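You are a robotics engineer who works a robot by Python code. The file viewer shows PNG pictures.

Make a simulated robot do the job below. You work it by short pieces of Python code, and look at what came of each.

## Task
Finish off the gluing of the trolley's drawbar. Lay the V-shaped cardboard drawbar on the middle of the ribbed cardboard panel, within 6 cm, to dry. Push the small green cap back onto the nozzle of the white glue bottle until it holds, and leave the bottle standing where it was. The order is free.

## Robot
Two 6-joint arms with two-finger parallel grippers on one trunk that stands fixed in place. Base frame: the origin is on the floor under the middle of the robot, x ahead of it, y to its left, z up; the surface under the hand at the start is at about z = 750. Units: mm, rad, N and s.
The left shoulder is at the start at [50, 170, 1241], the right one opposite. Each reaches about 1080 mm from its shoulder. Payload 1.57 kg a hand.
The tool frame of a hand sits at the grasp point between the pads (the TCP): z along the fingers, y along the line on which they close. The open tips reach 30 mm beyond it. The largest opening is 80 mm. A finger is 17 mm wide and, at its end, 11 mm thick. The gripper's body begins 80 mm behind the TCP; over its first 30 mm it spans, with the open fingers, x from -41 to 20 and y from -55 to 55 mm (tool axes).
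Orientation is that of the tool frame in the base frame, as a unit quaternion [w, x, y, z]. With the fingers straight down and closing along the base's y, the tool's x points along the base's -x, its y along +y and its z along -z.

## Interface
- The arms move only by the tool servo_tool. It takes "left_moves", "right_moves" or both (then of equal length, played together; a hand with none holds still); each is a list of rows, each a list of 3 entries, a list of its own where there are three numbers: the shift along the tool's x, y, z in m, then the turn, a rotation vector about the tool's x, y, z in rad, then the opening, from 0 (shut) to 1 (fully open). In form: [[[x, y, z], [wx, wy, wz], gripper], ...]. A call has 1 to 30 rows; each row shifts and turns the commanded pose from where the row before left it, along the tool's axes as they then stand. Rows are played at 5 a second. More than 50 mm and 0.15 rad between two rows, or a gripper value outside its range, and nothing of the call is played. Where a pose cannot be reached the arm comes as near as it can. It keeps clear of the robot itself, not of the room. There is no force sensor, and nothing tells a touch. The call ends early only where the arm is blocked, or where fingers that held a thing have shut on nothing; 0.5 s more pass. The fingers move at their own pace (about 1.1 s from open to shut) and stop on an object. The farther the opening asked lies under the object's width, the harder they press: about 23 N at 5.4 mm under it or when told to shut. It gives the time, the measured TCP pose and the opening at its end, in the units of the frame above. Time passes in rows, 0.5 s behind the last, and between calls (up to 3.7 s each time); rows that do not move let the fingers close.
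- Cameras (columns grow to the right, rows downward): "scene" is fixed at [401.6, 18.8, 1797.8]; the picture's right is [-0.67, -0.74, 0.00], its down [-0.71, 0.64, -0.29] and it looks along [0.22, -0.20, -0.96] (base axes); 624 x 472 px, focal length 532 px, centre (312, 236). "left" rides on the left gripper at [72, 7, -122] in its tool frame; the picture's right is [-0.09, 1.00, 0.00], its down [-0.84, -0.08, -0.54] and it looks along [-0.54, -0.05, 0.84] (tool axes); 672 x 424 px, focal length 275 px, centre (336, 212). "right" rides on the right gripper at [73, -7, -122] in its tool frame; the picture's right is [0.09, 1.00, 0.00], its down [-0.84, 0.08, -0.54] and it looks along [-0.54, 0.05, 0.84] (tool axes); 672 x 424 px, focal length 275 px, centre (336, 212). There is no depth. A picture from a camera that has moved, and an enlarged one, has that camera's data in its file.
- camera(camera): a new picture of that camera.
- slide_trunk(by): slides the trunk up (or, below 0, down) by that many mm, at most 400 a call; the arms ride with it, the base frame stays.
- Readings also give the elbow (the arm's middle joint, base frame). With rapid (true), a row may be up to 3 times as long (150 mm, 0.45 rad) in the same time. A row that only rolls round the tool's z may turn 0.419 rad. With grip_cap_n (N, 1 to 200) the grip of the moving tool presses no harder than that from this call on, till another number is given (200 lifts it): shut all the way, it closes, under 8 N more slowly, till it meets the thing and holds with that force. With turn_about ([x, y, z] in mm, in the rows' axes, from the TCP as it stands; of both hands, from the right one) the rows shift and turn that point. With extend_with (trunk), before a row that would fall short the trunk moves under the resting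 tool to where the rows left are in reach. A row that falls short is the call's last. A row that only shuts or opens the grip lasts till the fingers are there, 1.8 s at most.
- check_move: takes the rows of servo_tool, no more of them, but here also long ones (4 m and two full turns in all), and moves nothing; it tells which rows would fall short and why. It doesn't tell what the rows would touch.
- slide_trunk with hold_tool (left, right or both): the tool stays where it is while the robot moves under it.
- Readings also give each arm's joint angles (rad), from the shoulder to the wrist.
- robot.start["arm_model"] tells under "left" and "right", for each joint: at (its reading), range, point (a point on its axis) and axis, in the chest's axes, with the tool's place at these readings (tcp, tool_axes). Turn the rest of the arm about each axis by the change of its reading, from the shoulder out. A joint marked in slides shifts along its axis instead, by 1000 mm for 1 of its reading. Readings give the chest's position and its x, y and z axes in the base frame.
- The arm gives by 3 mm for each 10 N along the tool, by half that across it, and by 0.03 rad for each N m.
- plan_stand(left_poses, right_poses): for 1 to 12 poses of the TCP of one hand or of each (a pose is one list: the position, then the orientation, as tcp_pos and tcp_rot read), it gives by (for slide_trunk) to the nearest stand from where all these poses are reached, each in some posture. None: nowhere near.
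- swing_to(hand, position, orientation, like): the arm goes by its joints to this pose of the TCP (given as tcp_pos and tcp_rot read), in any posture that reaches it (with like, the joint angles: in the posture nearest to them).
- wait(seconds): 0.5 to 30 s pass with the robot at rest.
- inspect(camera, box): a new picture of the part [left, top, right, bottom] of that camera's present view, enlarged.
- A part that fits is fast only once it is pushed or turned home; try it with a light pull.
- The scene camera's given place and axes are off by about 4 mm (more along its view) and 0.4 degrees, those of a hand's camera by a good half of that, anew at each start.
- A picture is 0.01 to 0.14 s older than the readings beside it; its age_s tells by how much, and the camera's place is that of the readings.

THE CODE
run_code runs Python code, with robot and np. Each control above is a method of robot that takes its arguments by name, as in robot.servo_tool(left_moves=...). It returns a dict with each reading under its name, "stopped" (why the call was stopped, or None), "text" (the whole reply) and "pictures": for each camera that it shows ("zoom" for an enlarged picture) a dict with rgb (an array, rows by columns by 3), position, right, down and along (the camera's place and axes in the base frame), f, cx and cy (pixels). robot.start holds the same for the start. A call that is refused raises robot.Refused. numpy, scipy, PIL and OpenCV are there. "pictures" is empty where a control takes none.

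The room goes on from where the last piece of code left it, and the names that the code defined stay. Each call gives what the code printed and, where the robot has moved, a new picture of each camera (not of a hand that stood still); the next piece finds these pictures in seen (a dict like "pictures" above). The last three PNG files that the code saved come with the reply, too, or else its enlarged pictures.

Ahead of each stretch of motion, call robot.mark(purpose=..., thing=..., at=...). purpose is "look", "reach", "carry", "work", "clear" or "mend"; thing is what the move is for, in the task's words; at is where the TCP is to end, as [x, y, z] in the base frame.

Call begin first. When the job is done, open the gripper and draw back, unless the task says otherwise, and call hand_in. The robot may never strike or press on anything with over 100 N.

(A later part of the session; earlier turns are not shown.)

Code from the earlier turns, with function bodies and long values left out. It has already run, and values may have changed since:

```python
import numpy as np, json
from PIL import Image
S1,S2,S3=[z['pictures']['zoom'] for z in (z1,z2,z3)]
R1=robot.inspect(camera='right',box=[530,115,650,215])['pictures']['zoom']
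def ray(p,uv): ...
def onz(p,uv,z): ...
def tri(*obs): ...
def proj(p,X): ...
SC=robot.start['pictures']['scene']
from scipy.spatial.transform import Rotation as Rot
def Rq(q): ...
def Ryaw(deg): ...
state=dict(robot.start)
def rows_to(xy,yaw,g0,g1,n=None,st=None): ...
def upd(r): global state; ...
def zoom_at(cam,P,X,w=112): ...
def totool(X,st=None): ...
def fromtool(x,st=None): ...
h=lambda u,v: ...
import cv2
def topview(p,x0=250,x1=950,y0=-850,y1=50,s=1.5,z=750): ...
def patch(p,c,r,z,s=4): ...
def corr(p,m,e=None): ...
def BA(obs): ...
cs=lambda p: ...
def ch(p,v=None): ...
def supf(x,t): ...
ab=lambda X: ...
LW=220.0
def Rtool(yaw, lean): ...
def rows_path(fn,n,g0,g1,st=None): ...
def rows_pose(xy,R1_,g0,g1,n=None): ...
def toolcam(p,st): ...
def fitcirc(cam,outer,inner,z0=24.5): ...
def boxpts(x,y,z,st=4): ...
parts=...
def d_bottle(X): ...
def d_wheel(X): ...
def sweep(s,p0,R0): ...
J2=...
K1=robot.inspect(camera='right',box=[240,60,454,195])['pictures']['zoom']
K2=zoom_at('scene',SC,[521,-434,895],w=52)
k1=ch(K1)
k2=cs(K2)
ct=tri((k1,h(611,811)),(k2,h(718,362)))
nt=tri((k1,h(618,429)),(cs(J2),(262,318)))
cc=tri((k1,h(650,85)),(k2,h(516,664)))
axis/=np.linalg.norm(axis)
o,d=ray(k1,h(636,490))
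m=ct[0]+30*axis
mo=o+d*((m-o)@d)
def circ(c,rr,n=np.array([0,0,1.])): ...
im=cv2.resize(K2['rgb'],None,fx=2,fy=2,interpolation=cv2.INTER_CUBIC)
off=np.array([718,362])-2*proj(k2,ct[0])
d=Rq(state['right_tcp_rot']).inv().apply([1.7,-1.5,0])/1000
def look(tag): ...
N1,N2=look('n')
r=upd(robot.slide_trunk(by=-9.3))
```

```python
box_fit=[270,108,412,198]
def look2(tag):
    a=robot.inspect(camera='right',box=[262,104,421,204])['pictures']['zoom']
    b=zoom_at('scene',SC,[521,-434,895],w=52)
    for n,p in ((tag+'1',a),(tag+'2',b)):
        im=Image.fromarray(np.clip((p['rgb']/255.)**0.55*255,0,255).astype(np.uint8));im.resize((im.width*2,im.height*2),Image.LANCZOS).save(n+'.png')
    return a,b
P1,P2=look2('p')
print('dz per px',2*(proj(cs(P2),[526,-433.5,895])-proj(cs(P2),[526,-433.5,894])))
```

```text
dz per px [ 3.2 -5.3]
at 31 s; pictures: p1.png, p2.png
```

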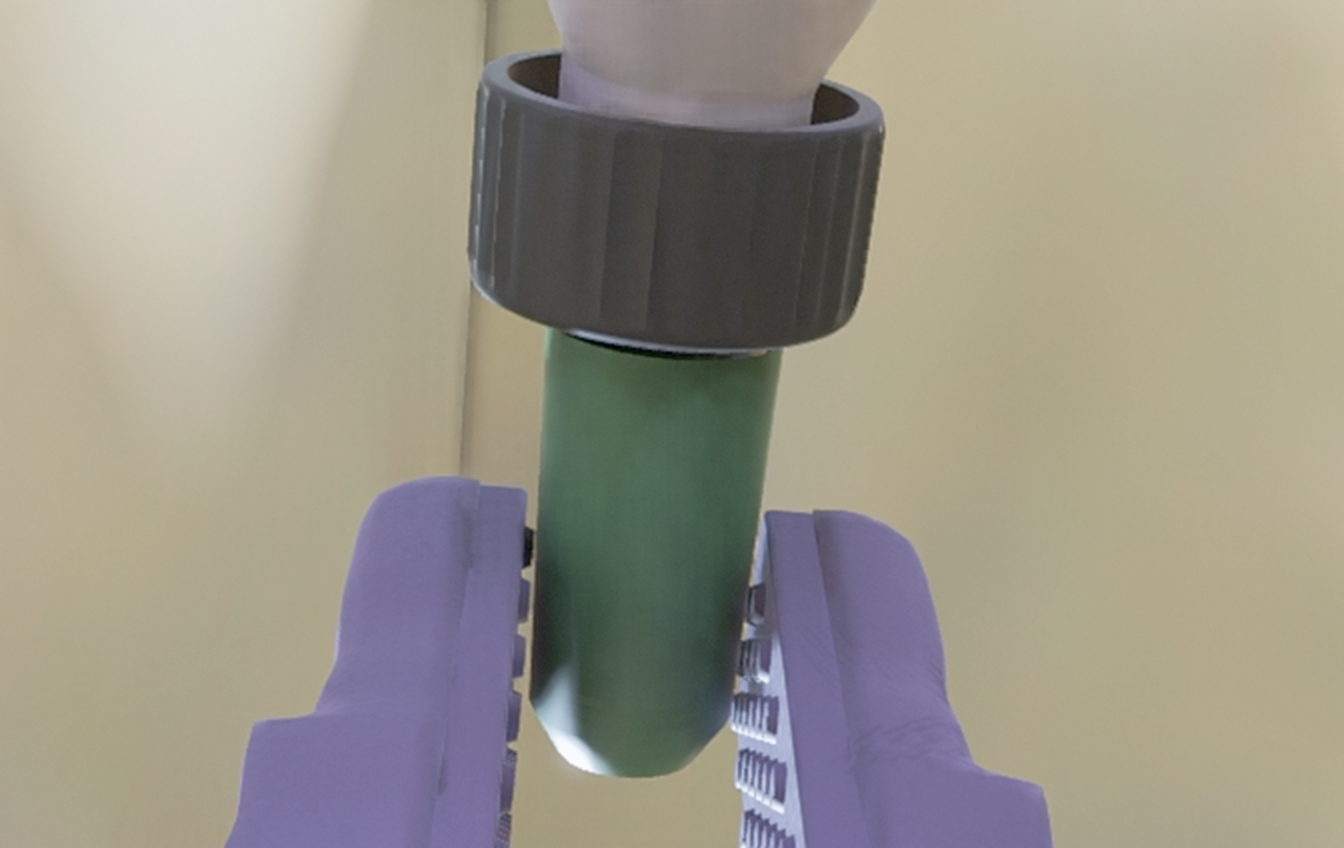

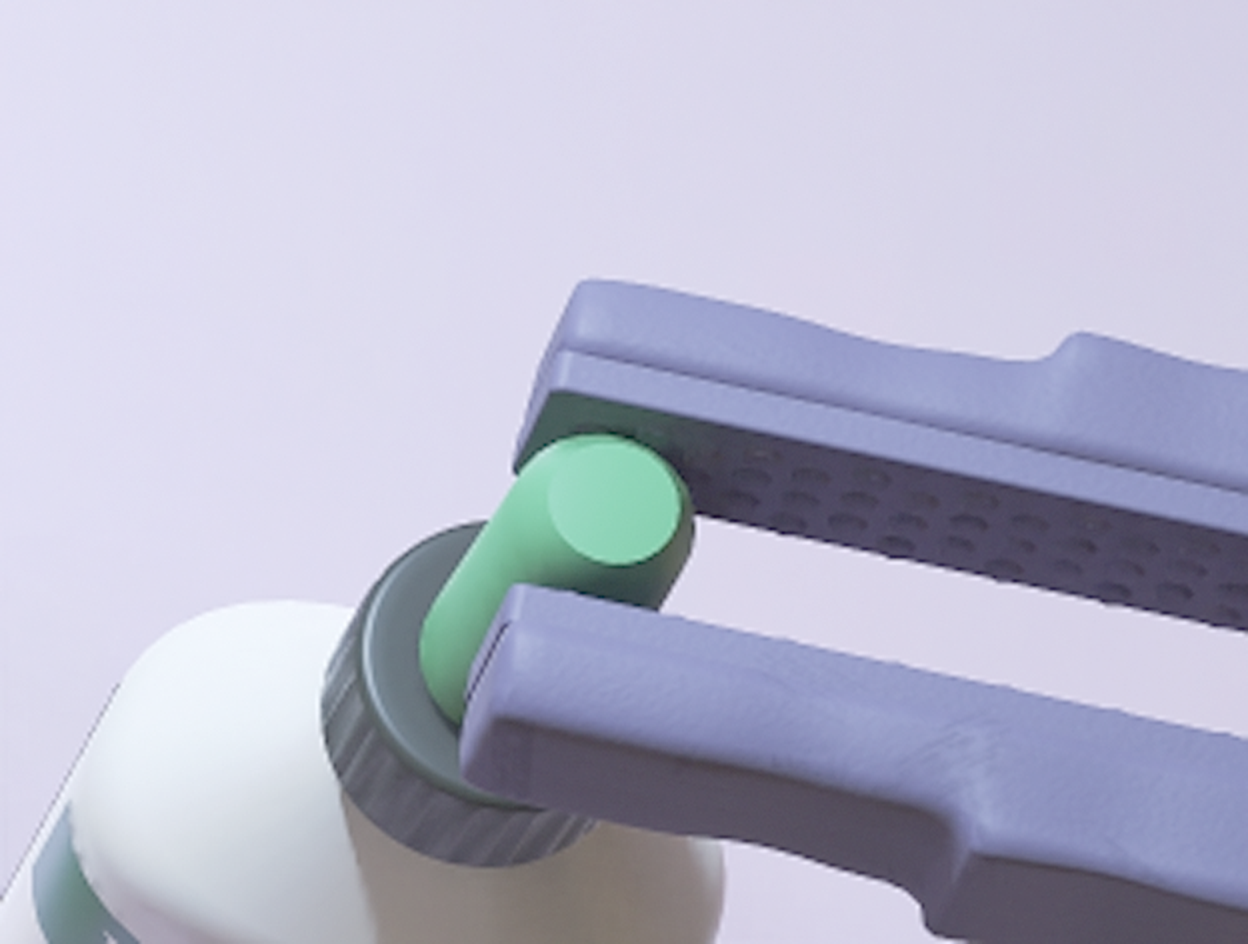

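```python
robot.mark(purpose='work',thing='small green cap',at=[506.3,-447,884])
r=robot.servo_tool(right_moves=[[[0,0,0],[0,0,0],0]],grip_cap_n=16);print(r['right_width'],r['stopped'])
if r['right_width']>11:
    r=upd(robot.slide_trunk(by=-4))
Q1,Q2=look2('q');stQ=state
```

```text
15.0 None
time: 32.1
left_tcp_pos: [792.1, 169.9, 675.1]
left_tcp_rot: [0.001, 0.001, 1.0, 0.0]
left_width: 80.0
left_joint angles: [0.0, 0.0, 0.155, 0.187, 0.0, -1.571, 0.0]
left_elbow: [692.7, 168.2, 894.4]
right_tcp_pos: [505.4, -446.8, 886.0]
right_tcp_rot: [0.664, -0.208, 0.69, 0.198]
right_width: 14.8
right_joint angles: [0.97, 0.0, 0.042, 0.042, 1.531, -1.557, -1.573]
right_elbow: [266.1, -483.1, 893.5]
trunk travel left (down, up): [-400.0, 570.0]
chest position: [-0.4, 0.2, 894.7]
chest axes: [[1.0, 0.0, 0.0001], [0.0, 1.0, 0.0001], [-0.0001, -0.0001, 1.0]]
at 32 s; pictures: scene, left, q1.png, q2.png
```

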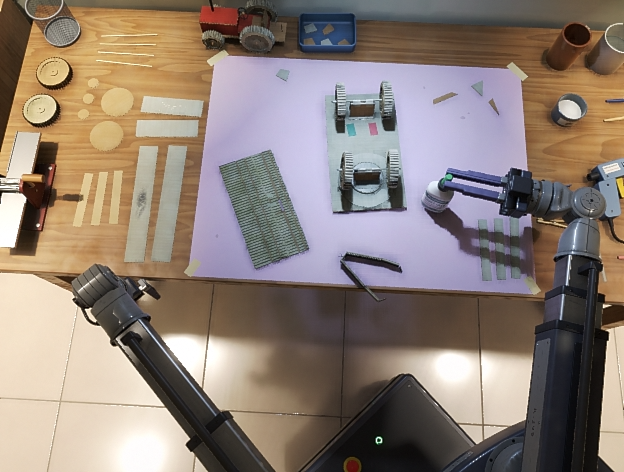

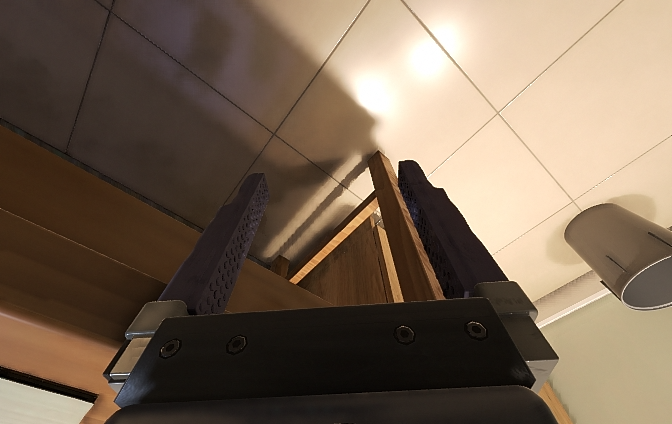

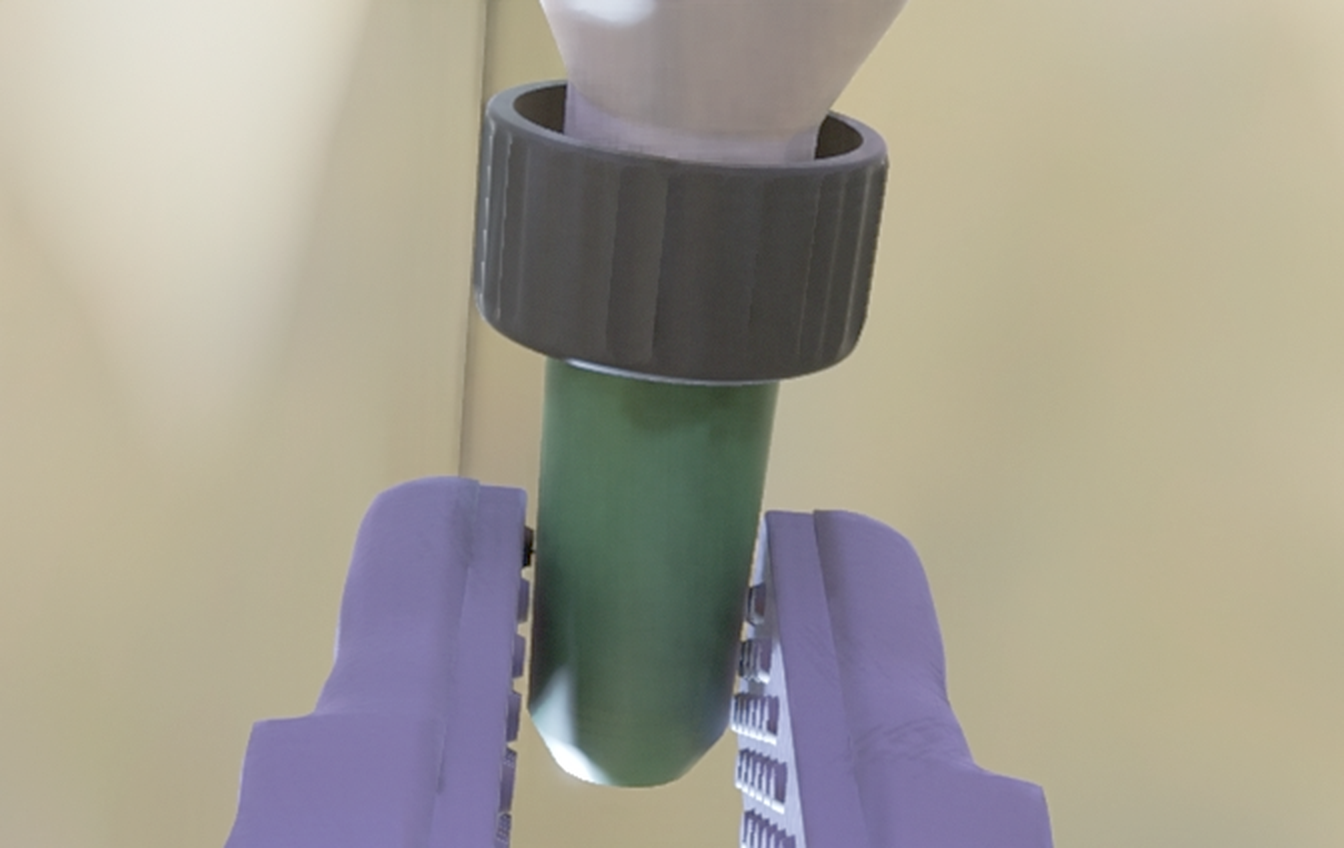

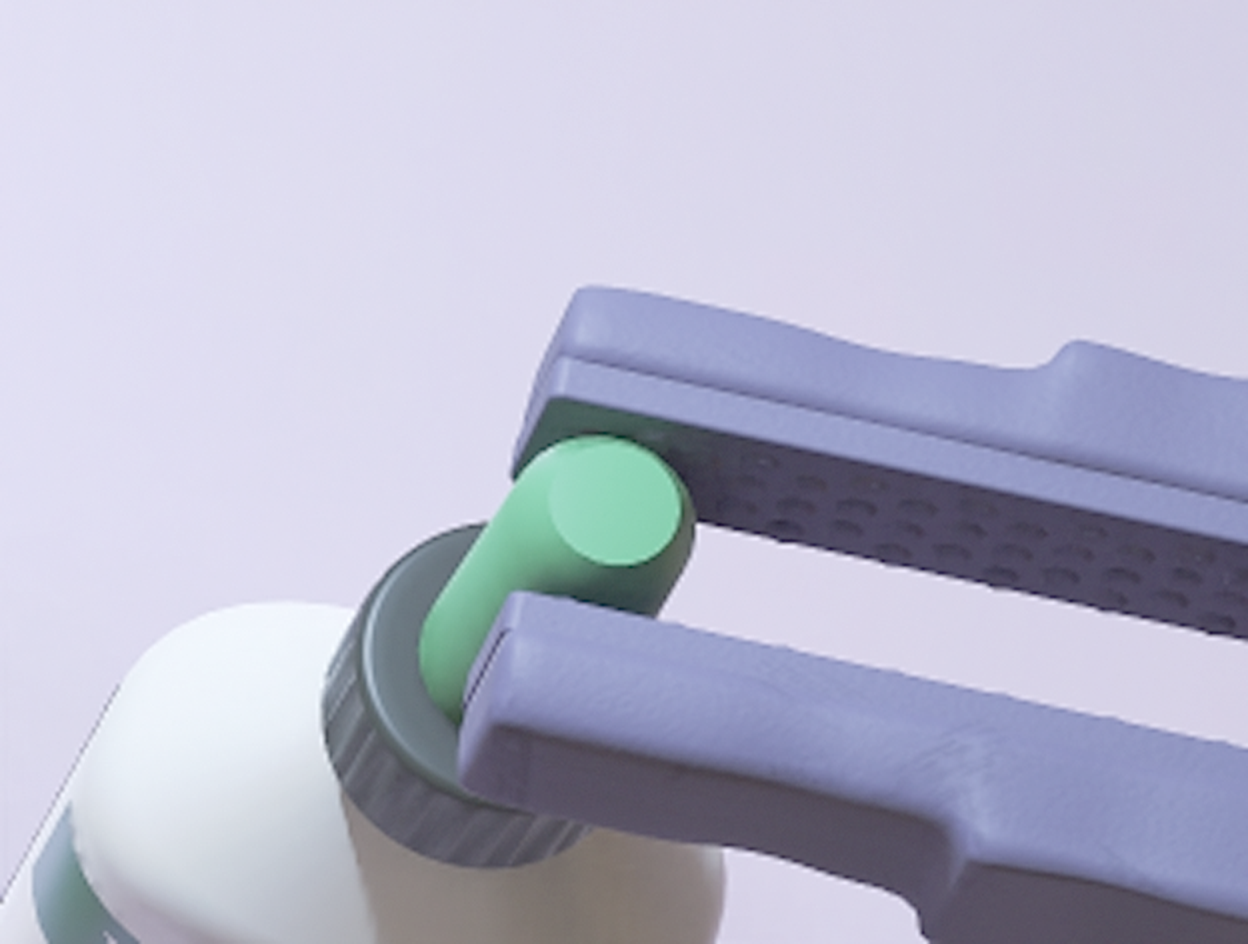

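```python
robot.mark(purpose='work',thing='small green cap',at=[506,-447,885])
r=robot.servo_tool(right_moves=[[[0,0,0],[0,0,0],0]],grip_cap_n=21);print(r['right_width'],r['stopped'])
if r['right_width']>11:
    r=upd(robot.slide_trunk(by=-2))
T1,T2=look2('t');stT=state
```

```text
14.7 None
time: 33.7
left_tcp_pos: [791.7, 169.9, 673.1]
left_tcp_rot: [0.001, 0.001, 1.0, 0.0]
left_width: 80.0
left_joint angles: [0.0, 0.0, 0.155, 0.187, 0.0, -1.571, 0.0]
left_elbow: [693.7, 169.6, 891.7]
right_tcp_pos: [505.0, -446.4, 885.7]
right_tcp_rot: [0.667, -0.209, 0.687, 0.198]
right_width: 14.7
right_joint angles: [0.97, 0.0, 0.042, 0.042, 1.538, -1.555, -1.578]
right_elbow: [267.4, -484.2, 895.3]
trunk travel left (down, up): [-398.0, 572.0]
chest position: [-0.8, -0.5, 892.0]
chest axes: [[1.0, 0.0, 0.0006], [0.0, 1.0, -0.0002], [-0.0006, 0.0002, 1.0]]
at 34 s; pictures: scene, right, t1.png, t2.png
```

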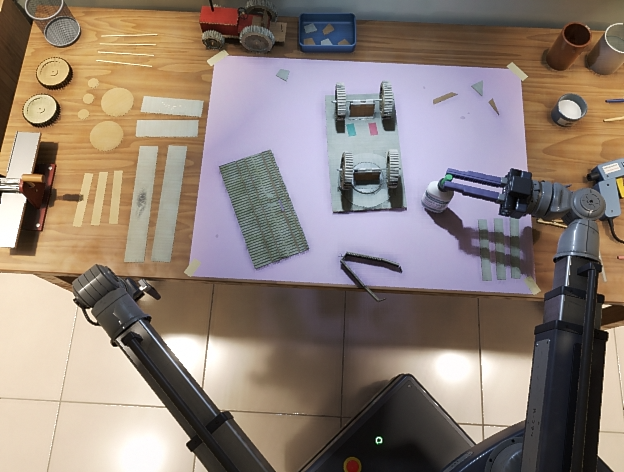

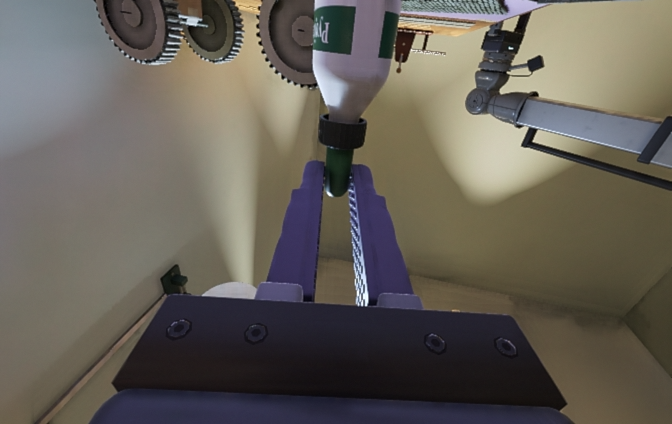

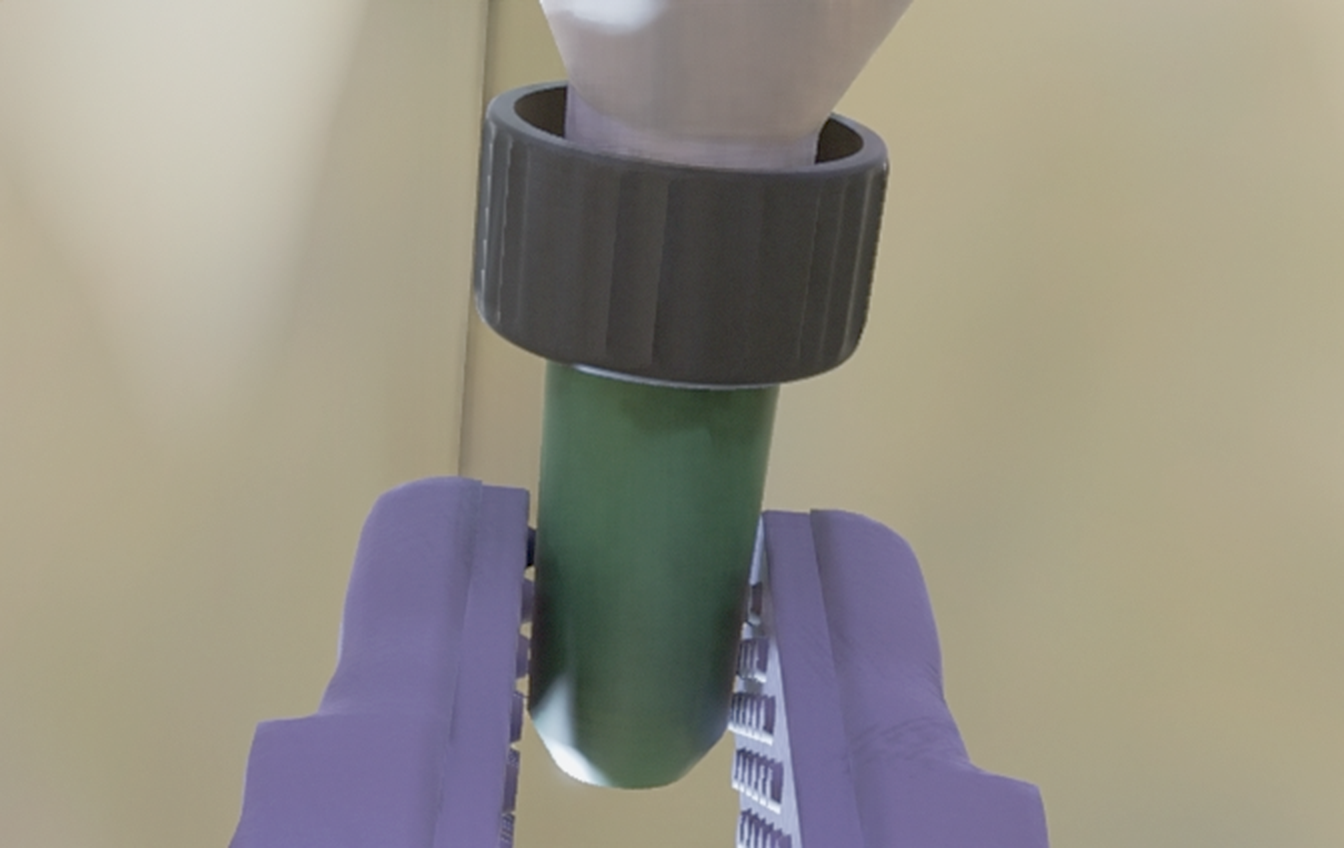

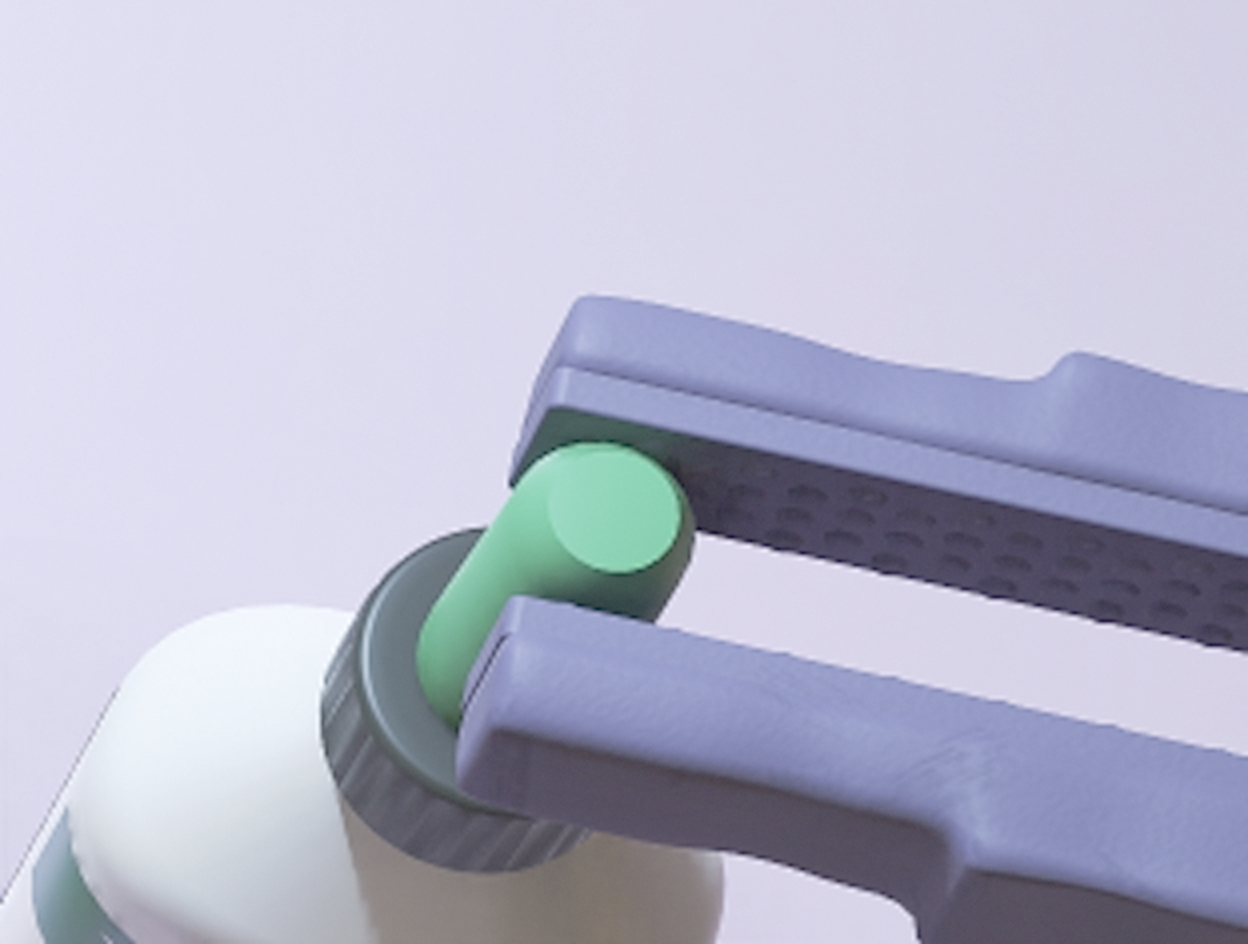

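```python
robot.mark(purpose='work',thing='small green cap',at=[506,-447,890])
r=robot.servo_tool(right_moves=[[[0,0,0],[0,0,0],0]],grip_cap_n=13);print(r['right_width'],r['right_joint angles'],r['right_tcp_pos'])
give=(r['right_joint angles'][4]-1.5195)*245*1.12;print(give)
r=upd(robot.slide_trunk(by=float(give+5)))
U1,U2=look2('u');stU=state
```

```text
15.1 [0.97, 0.0, 0.042, 0.042, 1.531, -1.56, -1.571] [505.9, -448.3, 883.0]
3.1555999999999576
time: 35.4
left_tcp_pos: [791.2, 169.9, 680.9]
left_tcp_rot: [0.0, 0.001, 1.0, 0.001]
left_width: 80.0
left_joint angles: [0.0, 0.0, 0.155, 0.187, 0.0, -1.571, 0.0]
left_elbow: [690.8, 174.1, 900.0]
right_tcp_pos: [505.5, -447.6, 887.0]
right_tcp_rot: [0.659, -0.212, 0.693, 0.202]
right_width: 15.0
right_joint angles: [0.97, 0.0, 0.042, 0.042, 1.518, -1.564, -1.571]
right_elbow: [266.6, -486.5, 902.7]
trunk travel left (down, up): [-406.0, 564.0]
chest position: [0.1, -0.5, 900.1]
chest axes: [[1.0, 0.0, -0.0004], [0.0, 1.0, 0.0005], [0.0004, -0.0005, 1.0]]
at 35 s; pictures: scene, right, left, u1.png, u2.png
```

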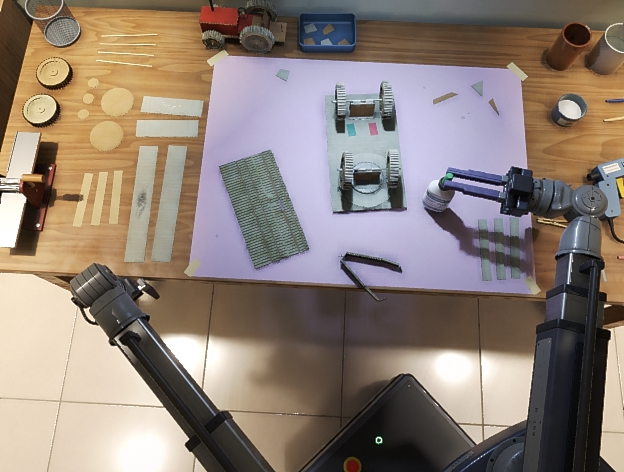

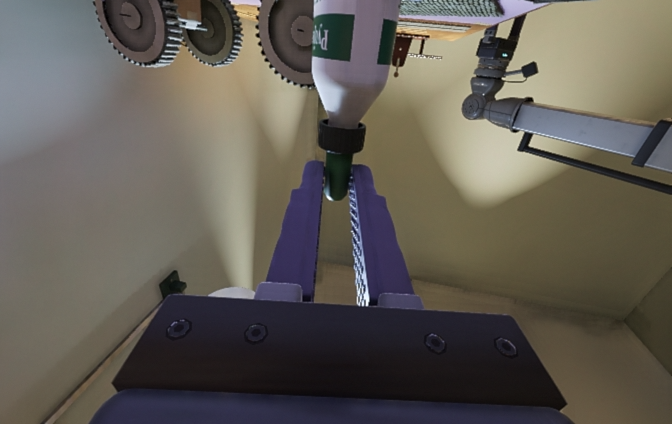

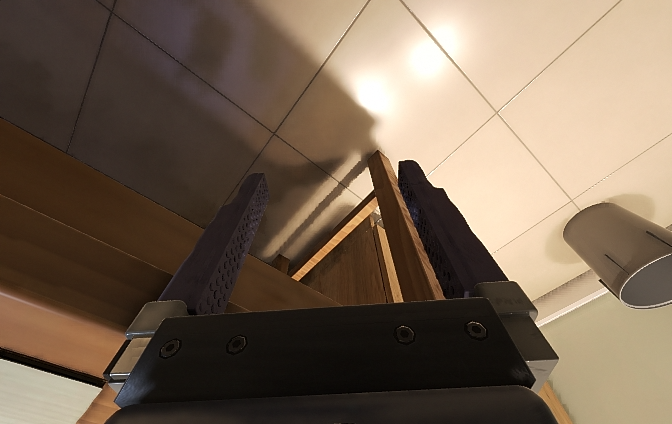

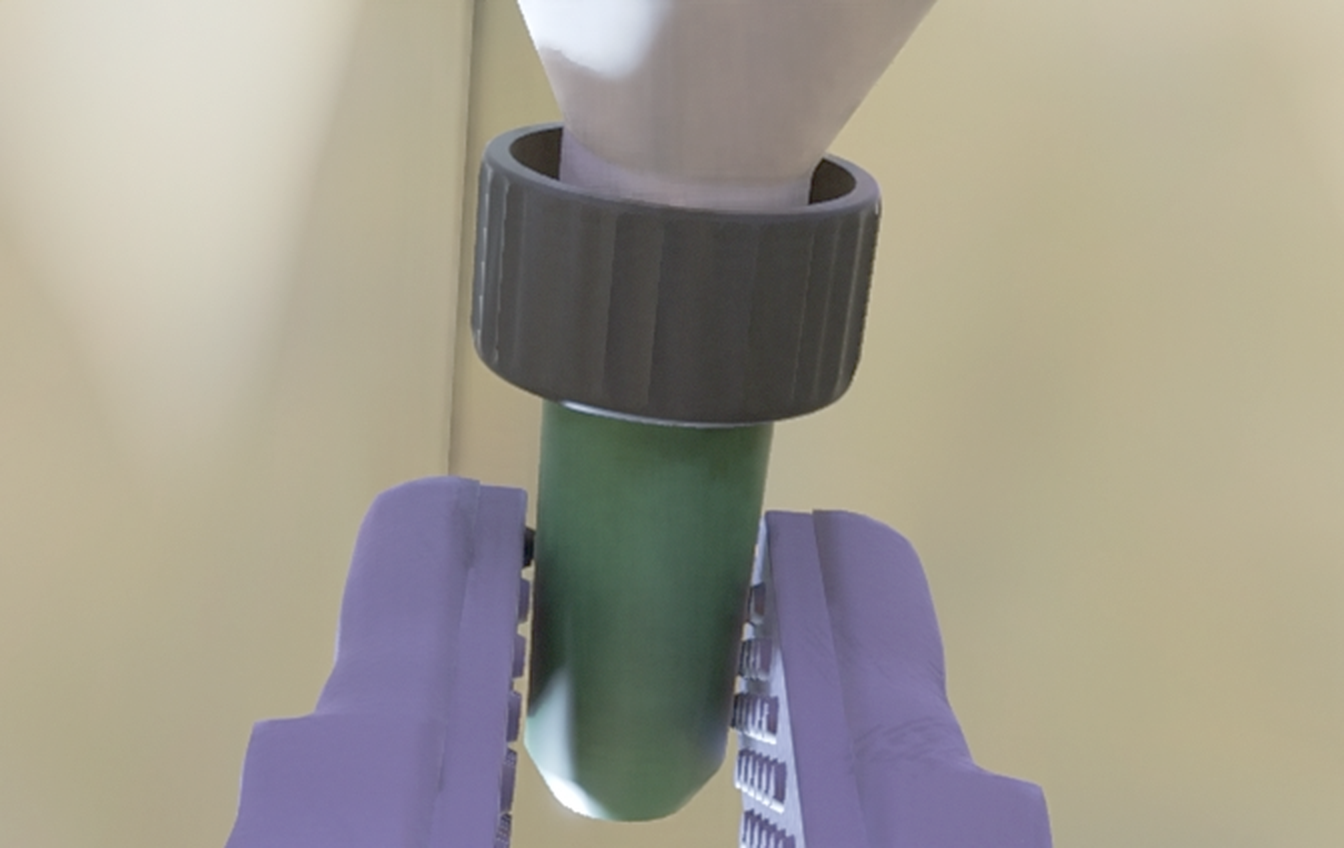

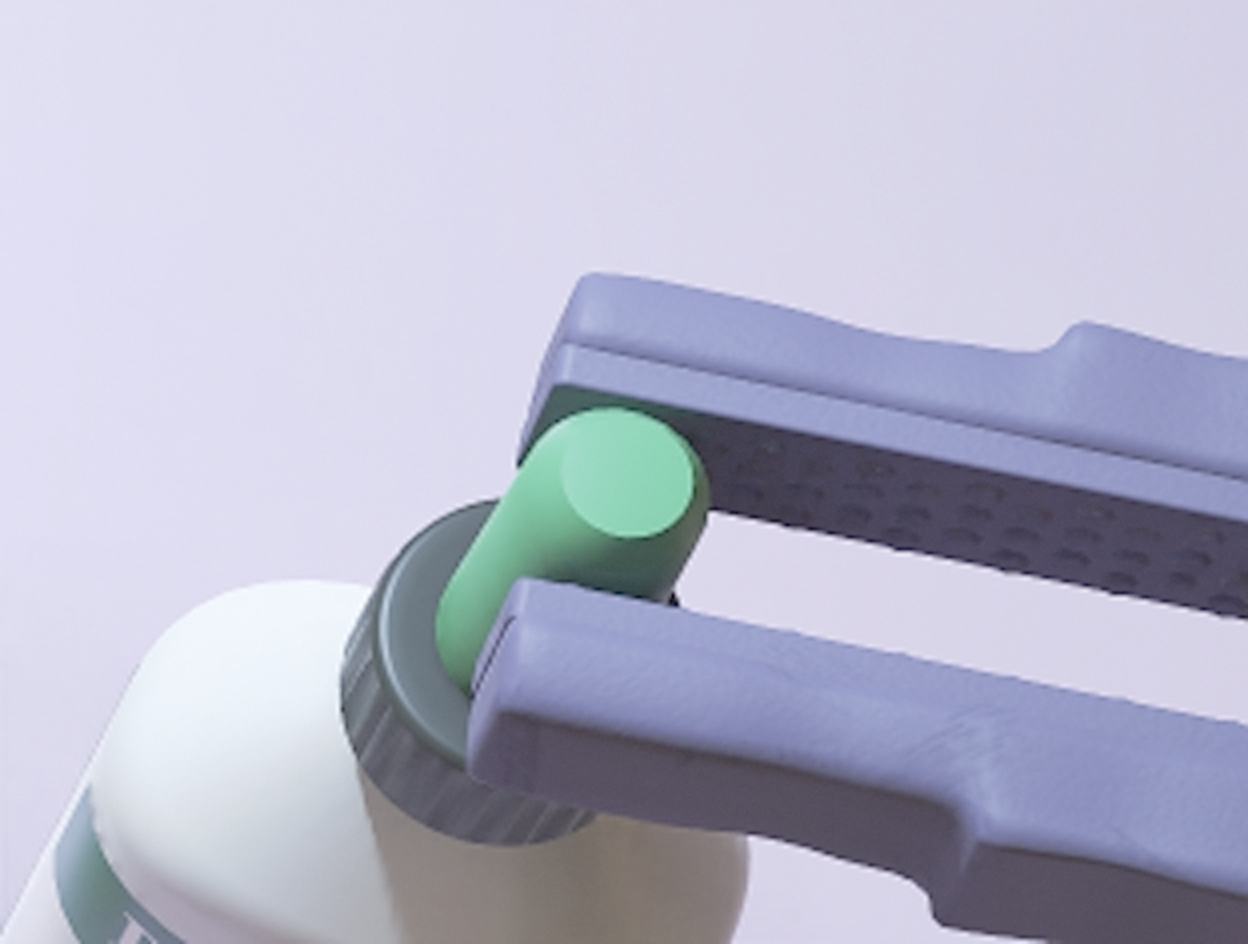

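```python
robot.mark(purpose='work',thing='white glue bottle',at=[506,-447,882])
r=robot.slide_trunk(by=-5.2);print(r['right_joint angles'])
robot.mark(purpose='clear',thing='small green cap',at=[506,-447,1032])
r=robot.servo_tool(right_moves=[[[0,0,0],[0,0,0],0.45]]);print(r['right_width'])
if r['right_width']>25:
    r=upd(robot.slide_trunk(by=150))
V1=robot.inspect(camera='scene',box=[405,160,505,235])['pictures']['zoom']
V2=robot.inspect(camera='scene',box=[325,235,425,310])['pictures']['zoom']
s1=cs(S1);r1=ch(R1,1)
DB={n:tri((s1,a),(r1,b))[0] for n,a,b in [('ring',(91,128),(246,387)),('Aapex',(136,108),(234,379)),('Aj',(357,151),(207,231)),('Aend',(466,187),(208,135)),('Bapex',(100,157),(293,375)),('Bj',(249,322),(415,200)),('Bend',(335,411),(485,89))]}
print(DB)
PC=np.array([onz(cs(S3),uv,753) for uv in [(105,107),(281,48),(410,387),(226,452)]]);print(PC,PC.mean(0))
```

```text
[0.969, 0.0, 0.042, 0.042, 1.518, -1.562, -1.571]
36.2
time: 39.2
left_tcp_pos: [793.0, 169.1, 825.4]
left_tcp_rot: [0.0, 0.001, 1.0, 0.001]
left_width: 80.0
left_joint angles: [0.0, 0.0, 0.155, 0.187, 0.0, -1.571, 0.0]
left_elbow: [689.2, 168.7, 1045.3]
right_tcp_pos: [505.1, -447.5, 1033.6]
right_tcp_rot: [0.658, -0.211, 0.694, 0.201]
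right_width: 36.2
right_joint angles: [0.97, 0.0, 0.042, 0.042, 1.518, -1.564, -1.569]
right_elbow: [266.7, -488.3, 1043.5]
trunk travel left (down, up): [-551.0, 419.0]
chest position: [0.5, -0.5, 1045.2]
chest axes: [[1.0, 0.0, -0.0004], [0.0, 1.0, 0.0005], [0.0004, -0.0005, 1.0]]
{'ring': array([ 574.1, -211.5,  757.1]), 'Aapex': array([ 567.8, -225.2,  764.1]), 'Aj': array([ 510.3, -268. ,  765. ]), 'Aend': array([ 478. , -285.6,  764.7]), 'Bapex': array([ 563.5, -205.2,  765.1]), 'Bj': array([ 492.9, -203.6,  765.3]), 'Bend': array([ 454.6, -204.2,  764.6])}
[[ 891.1 -153.4  753. ]
 [ 847.8 -263.2  753. ]
 [ 624.6 -174.   753. ]
 [ 668.1  -65.4  753. ]] [ 757.9 -164.   753. ]
at 39 s; pictures: scene, right, left, 112_zoom.png, 113_zoom.png
```

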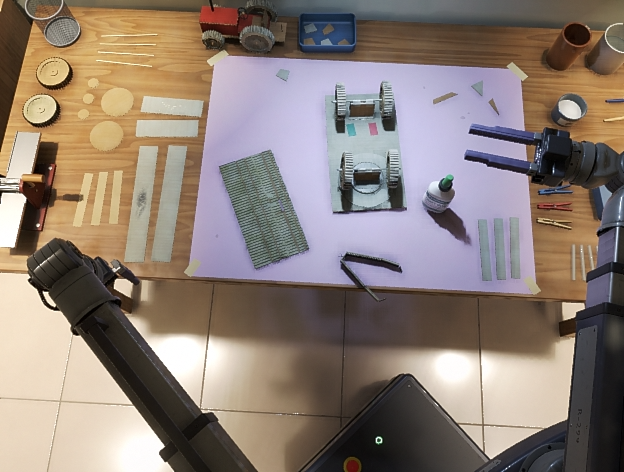

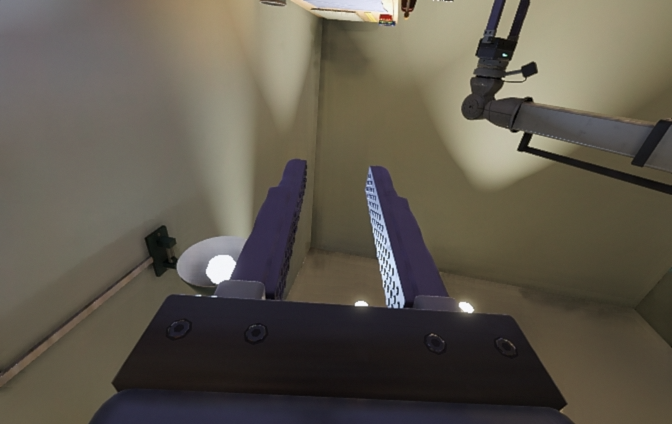

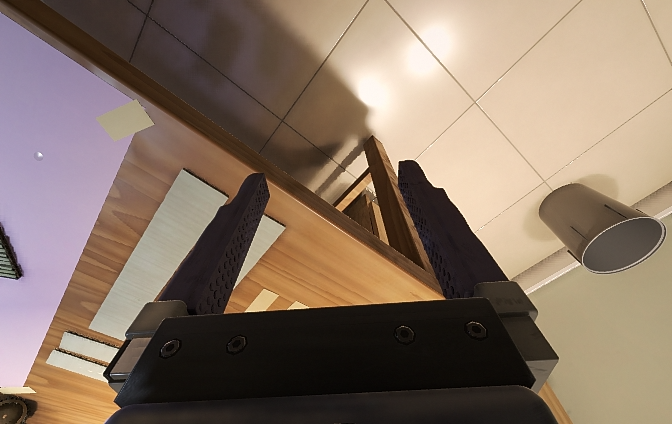

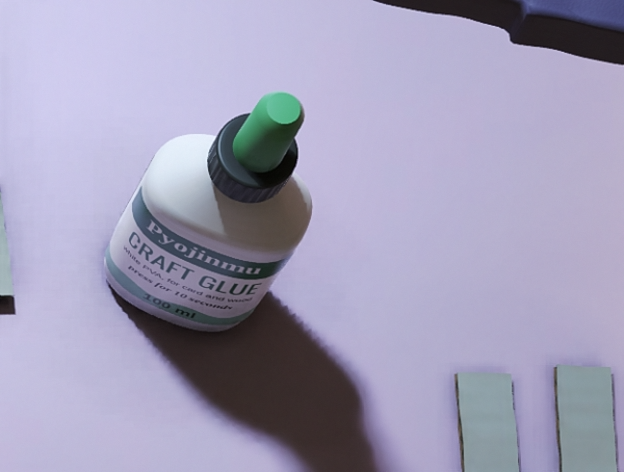

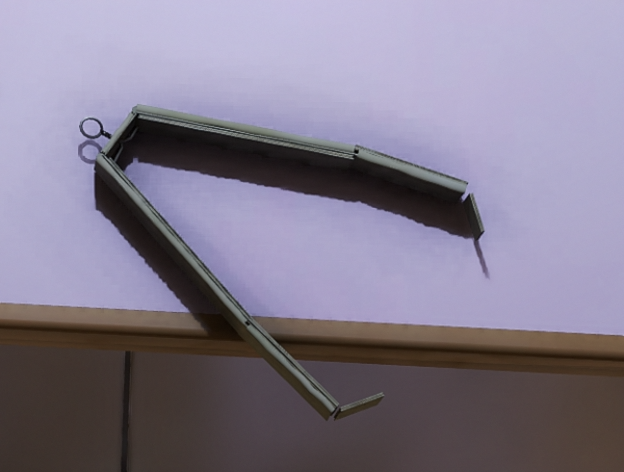

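```python
uA=(DB['Aj']-DB['Aapex'])[:2];uA/=np.linalg.norm(uA);gxy=DB['Aapex'][:2]+53*uA;yawA=np.degrees(np.arctan2(-uA[1],-uA[0]));print(gxy,yawA)
RA=Rtool(yawA,0)
parts.pop('cap',None);parts['fing']=boxpts((-10,10),(-34,34),(-80,30))
def sweep2(s,p0,R0): return p0[:2]+(gxy-p0[:2])*s,R0*Rot.from_rotvec((R0.inv()*RA).as_rotvec()*s)
p0=np.array(state['right_tcp_pos']);R0=Rq(state['right_tcp_rot']);wz=p0[2]-LW*R0.apply([0,0,1])[2];cl=[]
for s in np.linspace(0,1,21):
    xy,R=sweep2(s,p0,R0);p=np.r_[xy,wz+LW*R.apply([0,0,1])[2]]
    cl.append((int(min(d_bottle(R.apply(v)+p) for v in parts.values())),int(min(d_wheel(R.apply(v)+p) for v in parts.values())),int(min((R.apply(v)+p)[:,2].min() for v in parts.values()))))
print(cl)
rows=rows_path(sweep2,17,0.45,0.45);ck=robot.check_move(right_moves=rows)['text'];print(ck,max(np.linalg.norm(r_[1]) for r_ in rows),max(np.linalg.norm(r_[0]) for r_ in rows))
if min(c[0] for c in cl)>=25 and min(c[1] for c in cl)>=25 and 'every row' in ck:
    robot.mark(purpose='reach',thing='V-shaped cardboard drawbar',at=[float(gxy[0]),float(gxy[1]),783])
    r=upd(robot.servo_tool(right_moves=rows))
    W0=robot.camera(camera='right')['pictures']['right'];stW=state
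    W1=zoom_at('right',W0,np.r_[gxy,775],w=168)
```

```text
[ 525.3 -256.8] 36.69058980036455
[(135, 189, 939), (116, 170, 931), (98, 151, 924), (80, 133, 918), (64, 116, 912), (50, 101, 907), (39, 87, 903), (32, 75, 898), (30, 65, 883), (32, 57, 869), (37, 53, 856), (38, 52, 844), (36, 53, 833), (39, 55, 824), (46, 58, 816), (55, 63, 809), (66, 68, 803), (77, 74, 799), (88, 80, 796), (100, 86, 795), (113, 91, 795)]
every row is in reach 0.1401201095463527 0.029655902984961416
time: 43.3
left_tcp_pos: [793.1, 169.5, 825.3]
left_tcp_rot: [0.0, 0.001, 1.0, 0.0]
left_width: 80.0
left_joint angles: [0.0, 0.0, 0.155, 0.187, 0.0, -1.571, 0.0]
left_elbow: [689.2, 168.7, 1045.3]
right_tcp_pos: [527.3, -256.3, 825.3]
right_tcp_rot: [0.001, -0.312, 0.95, -0.002]
right_width: 36.2
right_joint angles: [0.178, 0.0, 0.042, 0.042, -0.003, -1.566, -0.812]
right_elbow: [425.7, -235.4, 1044.6]
right joints allow a turn about the tool's z of: [3.665, -2.094]
trunk travel left (down, up): [-551.0, 419.0]
chest position: [0.7, -0.1, 1045.3]
chest axes: [[1.0, 0.0, -0.0005], [0.0, 1.0, 0.0002], [0.0005, -0.0002, 1.0]]
at 43 s; pictures: scene, right, 118_zoom.png
```

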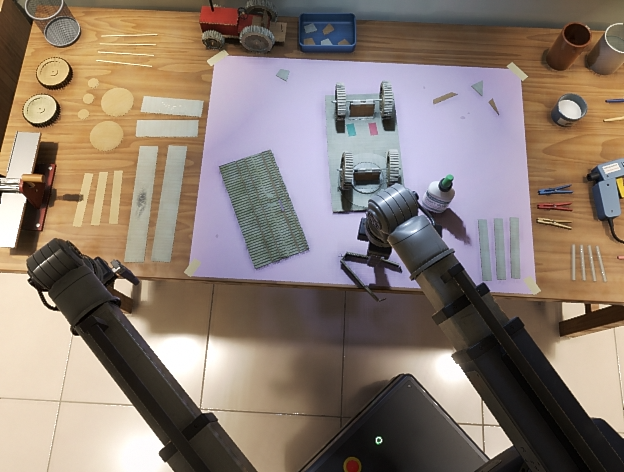

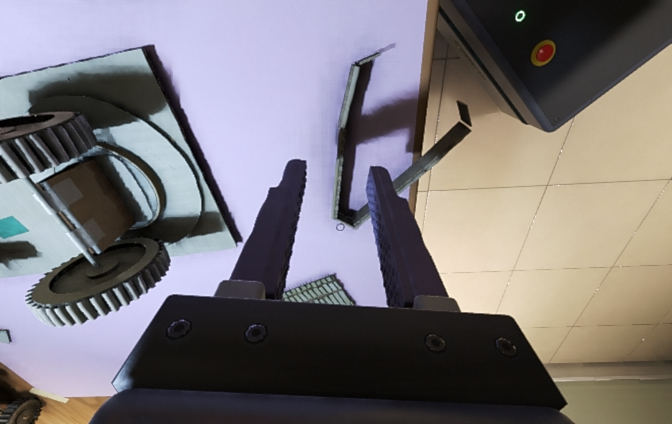

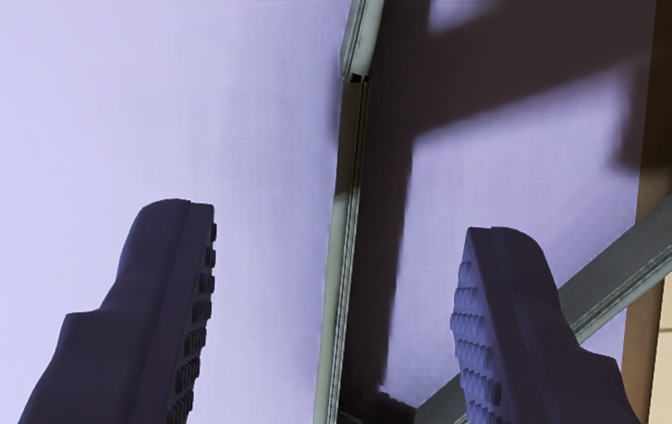

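```python
wt=toolcam(W1,stW)
def tz(cam,uv,z):
    o,d=ray(cam,uv);return o+d*(z-o[2])/d[2]
zz=stW['right_tcp_pos'][2]-764.5
for uv in [(343,85),(370,87),(333,200),(359,202),(315,415),(339,417)]: print(uv,tz(wt,uv,zz))
print('fingers',tz(wt,(213,205),30),tz(wt,(470,227),30))
print('joint',tri((ch(W1),(356,78)),(s1,(357,151)),(r1,(207,231))))
```

```text
(343, 85) [19.5 -0.6 60.8]
(370, 87) [19.6  3.9 60.8]
(333, 200) [-0.7 -0.4 60.8]
(359, 202) [-0.7  4.2 60.8]
(315, 415) [-45.7   0.1  60.8]
(339, 417) [-45.7   4.9  60.8]
fingers [  9.2 -18.9  30. ] [ 9.2 19.  30. ]
joint (array([ 509.9, -267.7,  765. ]), [0.9, 0.3, 0.7])
at 43 s; pictures: none, as the robot has not moved
```

```python
robot.mark(purpose='reach',thing='V-shaped cardboard drawbar',at=[526,-255,783])
r=robot.slide_trunk(by=-42.5)
r=upd(robot.servo_tool(right_moves=[[[0,0.001,0],[0,0,0],0.35],[[0,0.0009,0],[0,0,0],0.22],[[0,0,0],[0,0,0],0],[[0,0,0],[0,0,0],0]],grip_cap_n=8))
X1=robot.inspect(camera='right',box=[220,20,580,280])['pictures']['zoom'];stX=state
```

```text
time: 47.3
left_tcp_pos: [790.4, 169.9, 781.4]
left_tcp_rot: [0.0, 0.001, 1.0, 0.0]
left_width: 80.0
left_joint angles: [0.0, 0.0, 0.155, 0.187, 0.0, -1.571, 0.0]
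left_elbow: [690.0, 167.8, 1001.9]
right_tcp_pos: [525.6, -253.7, 782.7]
right_tcp_rot: [0.0, -0.312, 0.95, 0.0]
right_width: 3.5
right_joint angles: [0.176, 0.0, 0.042, 0.042, 0.0, -1.569, -0.81]
right_elbow: [426.5, -237.4, 1006.2]
right joints allow a turn about the tool's z of: [3.665, -2.094]
trunk travel left (down, up): [-509.0, 461.0]
chest position: [1.4, -0.4, 1003.9]
chest axes: [[1.0, 0.0, -0.0006], [0.0, 1.0, 0.0001], [0.0006, -0.0001, 1.0]]
at 47 s; pictures: scene, right, left, 122_zoom.png
```

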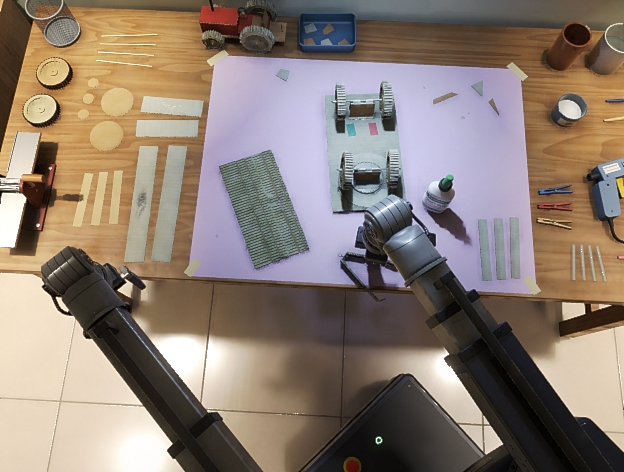

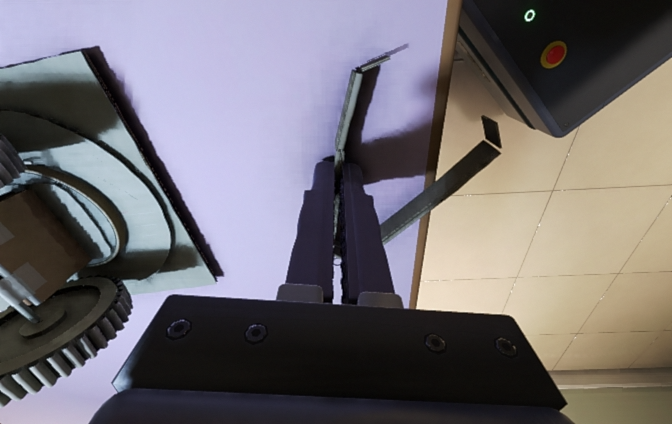

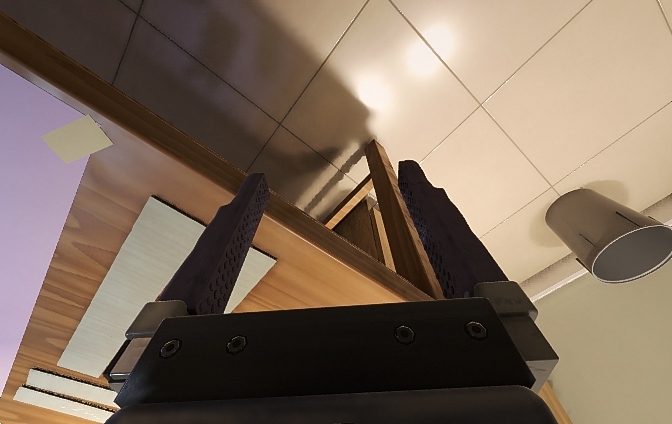

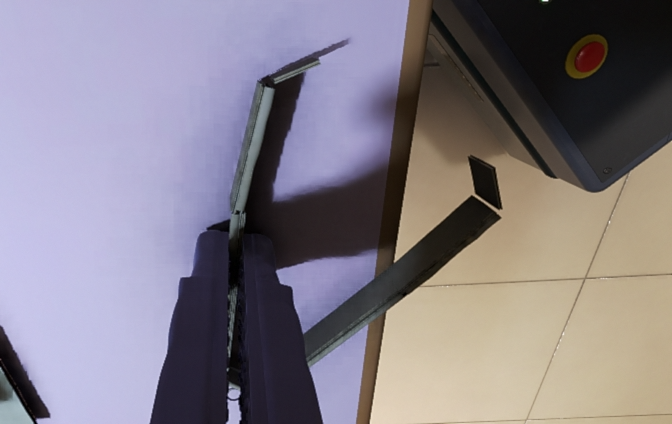

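```python
apex=(DB['Aapex']+DB['Bapex'])/2;ends=(DB['Aend']+DB['Bend'])/2
ctr=(apex+ends)/2;ang=np.degrees(np.arctan2(*(apex-ends)[1::-1]))
pl=(PC[0]+PC[1]-PC[2]-PC[3]);pang=np.degrees(np.arctan2(pl[1],pl[0]))
ct_=totool(ctr);RP=Rtool(36.4+pang-ang,0);pxy=PC.mean(0)[:2]-RP.apply(ct_)[:2];print(ctr,ang,pang,ct_,pxy)
robot.mark(purpose='carry',thing='V-shaped cardboard drawbar',at=[float(pxy[0]),float(pxy[1]),787])
r=upd(robot.slide_trunk(by=26))
Y1=robot.inspect(camera='right',box=[220,20,580,280])['pictures']['zoom']
if r['stopped'] is None and r['right_width']>2:
    r=upd(robot.servo_tool(right_moves=rows_pose(pxy,RP,0,0,n=12)))
Y2=robot.inspect(camera='right',box=[220,20,580,280])['pictures']['zoom'];stY=state
Y3=robot.inspect(camera='scene',box=[190,135,370,275])['pictures']['zoom']
```

```text
[ 516.  -230.1  764.6] 16.651286834898876 -21.660908832464127 [-6.3 24.7 18.1] [ 750.8 -188.5]
time: 48.4
left_tcp_pos: [792.3, 170.8, 808.1]
left_tcp_rot: [0.0, 0.001, 1.0, 0.001]
left_width: 80.0
left_joint angles: [0.0, 0.0, 0.155, 0.187, -0.002, -1.571, 0.0]
left_elbow: [690.7, 171.0, 1029.4]
right_tcp_pos: [527.4, -255.5, 809.2]
right_tcp_rot: [0.0, -0.312, 0.95, 0.0]
right_width: 3.5
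right_joint angles: [0.176, 0.0, 0.042, 0.042, -0.002, -1.569, -0.81]
right_elbow: [428.3, -237.8, 1027.0]
trunk travel left (down, up): [-535.0, 435.0]
chest position: [0.0, -0.7, 1027.6]
chest axes: [[1.0, 0.0, -0.0006], [0.0, 1.0, 0.0001], [0.0006, -0.0001, 1.0]]
time: 51.1
left_tcp_pos: [792.5, 170.9, 807.9]
left_tcp_rot: [0.0, 0.001, 1.0, 0.0]
left_width: 80.0
left_joint angles: [0.0, 0.0, 0.155, 0.187, 0.0, -1.571, 0.0]
left_elbow: [690.7, 171.0, 1029.4]
right_tcp_pos: [748.8, -186.9, 808.4]
right_tcp_rot: [0.0, 0.014, 1.0, -0.003]
right_width: 3.5
right_joint angles: [0.023, 0.0, 0.148, 0.148, -0.005, -1.567, 0.005]
right_elbow: [647.6, -185.1, 1031.0]
right joints allow a turn about the tool's z of: [2.967, -2.967]
trunk travel left (down, up): [-535.0, 435.0]
chest position: [0.2, -0.6, 1027.7]
chest axes: [[1.0, 0.0, -0.0008], [0.0, 1.0, 0.0], [0.0008, 0.0, 1.0]]
at 51 s; pictures: scene, right, left, 125_zoom.png, 127_zoom.png, 128_zoom.png
```

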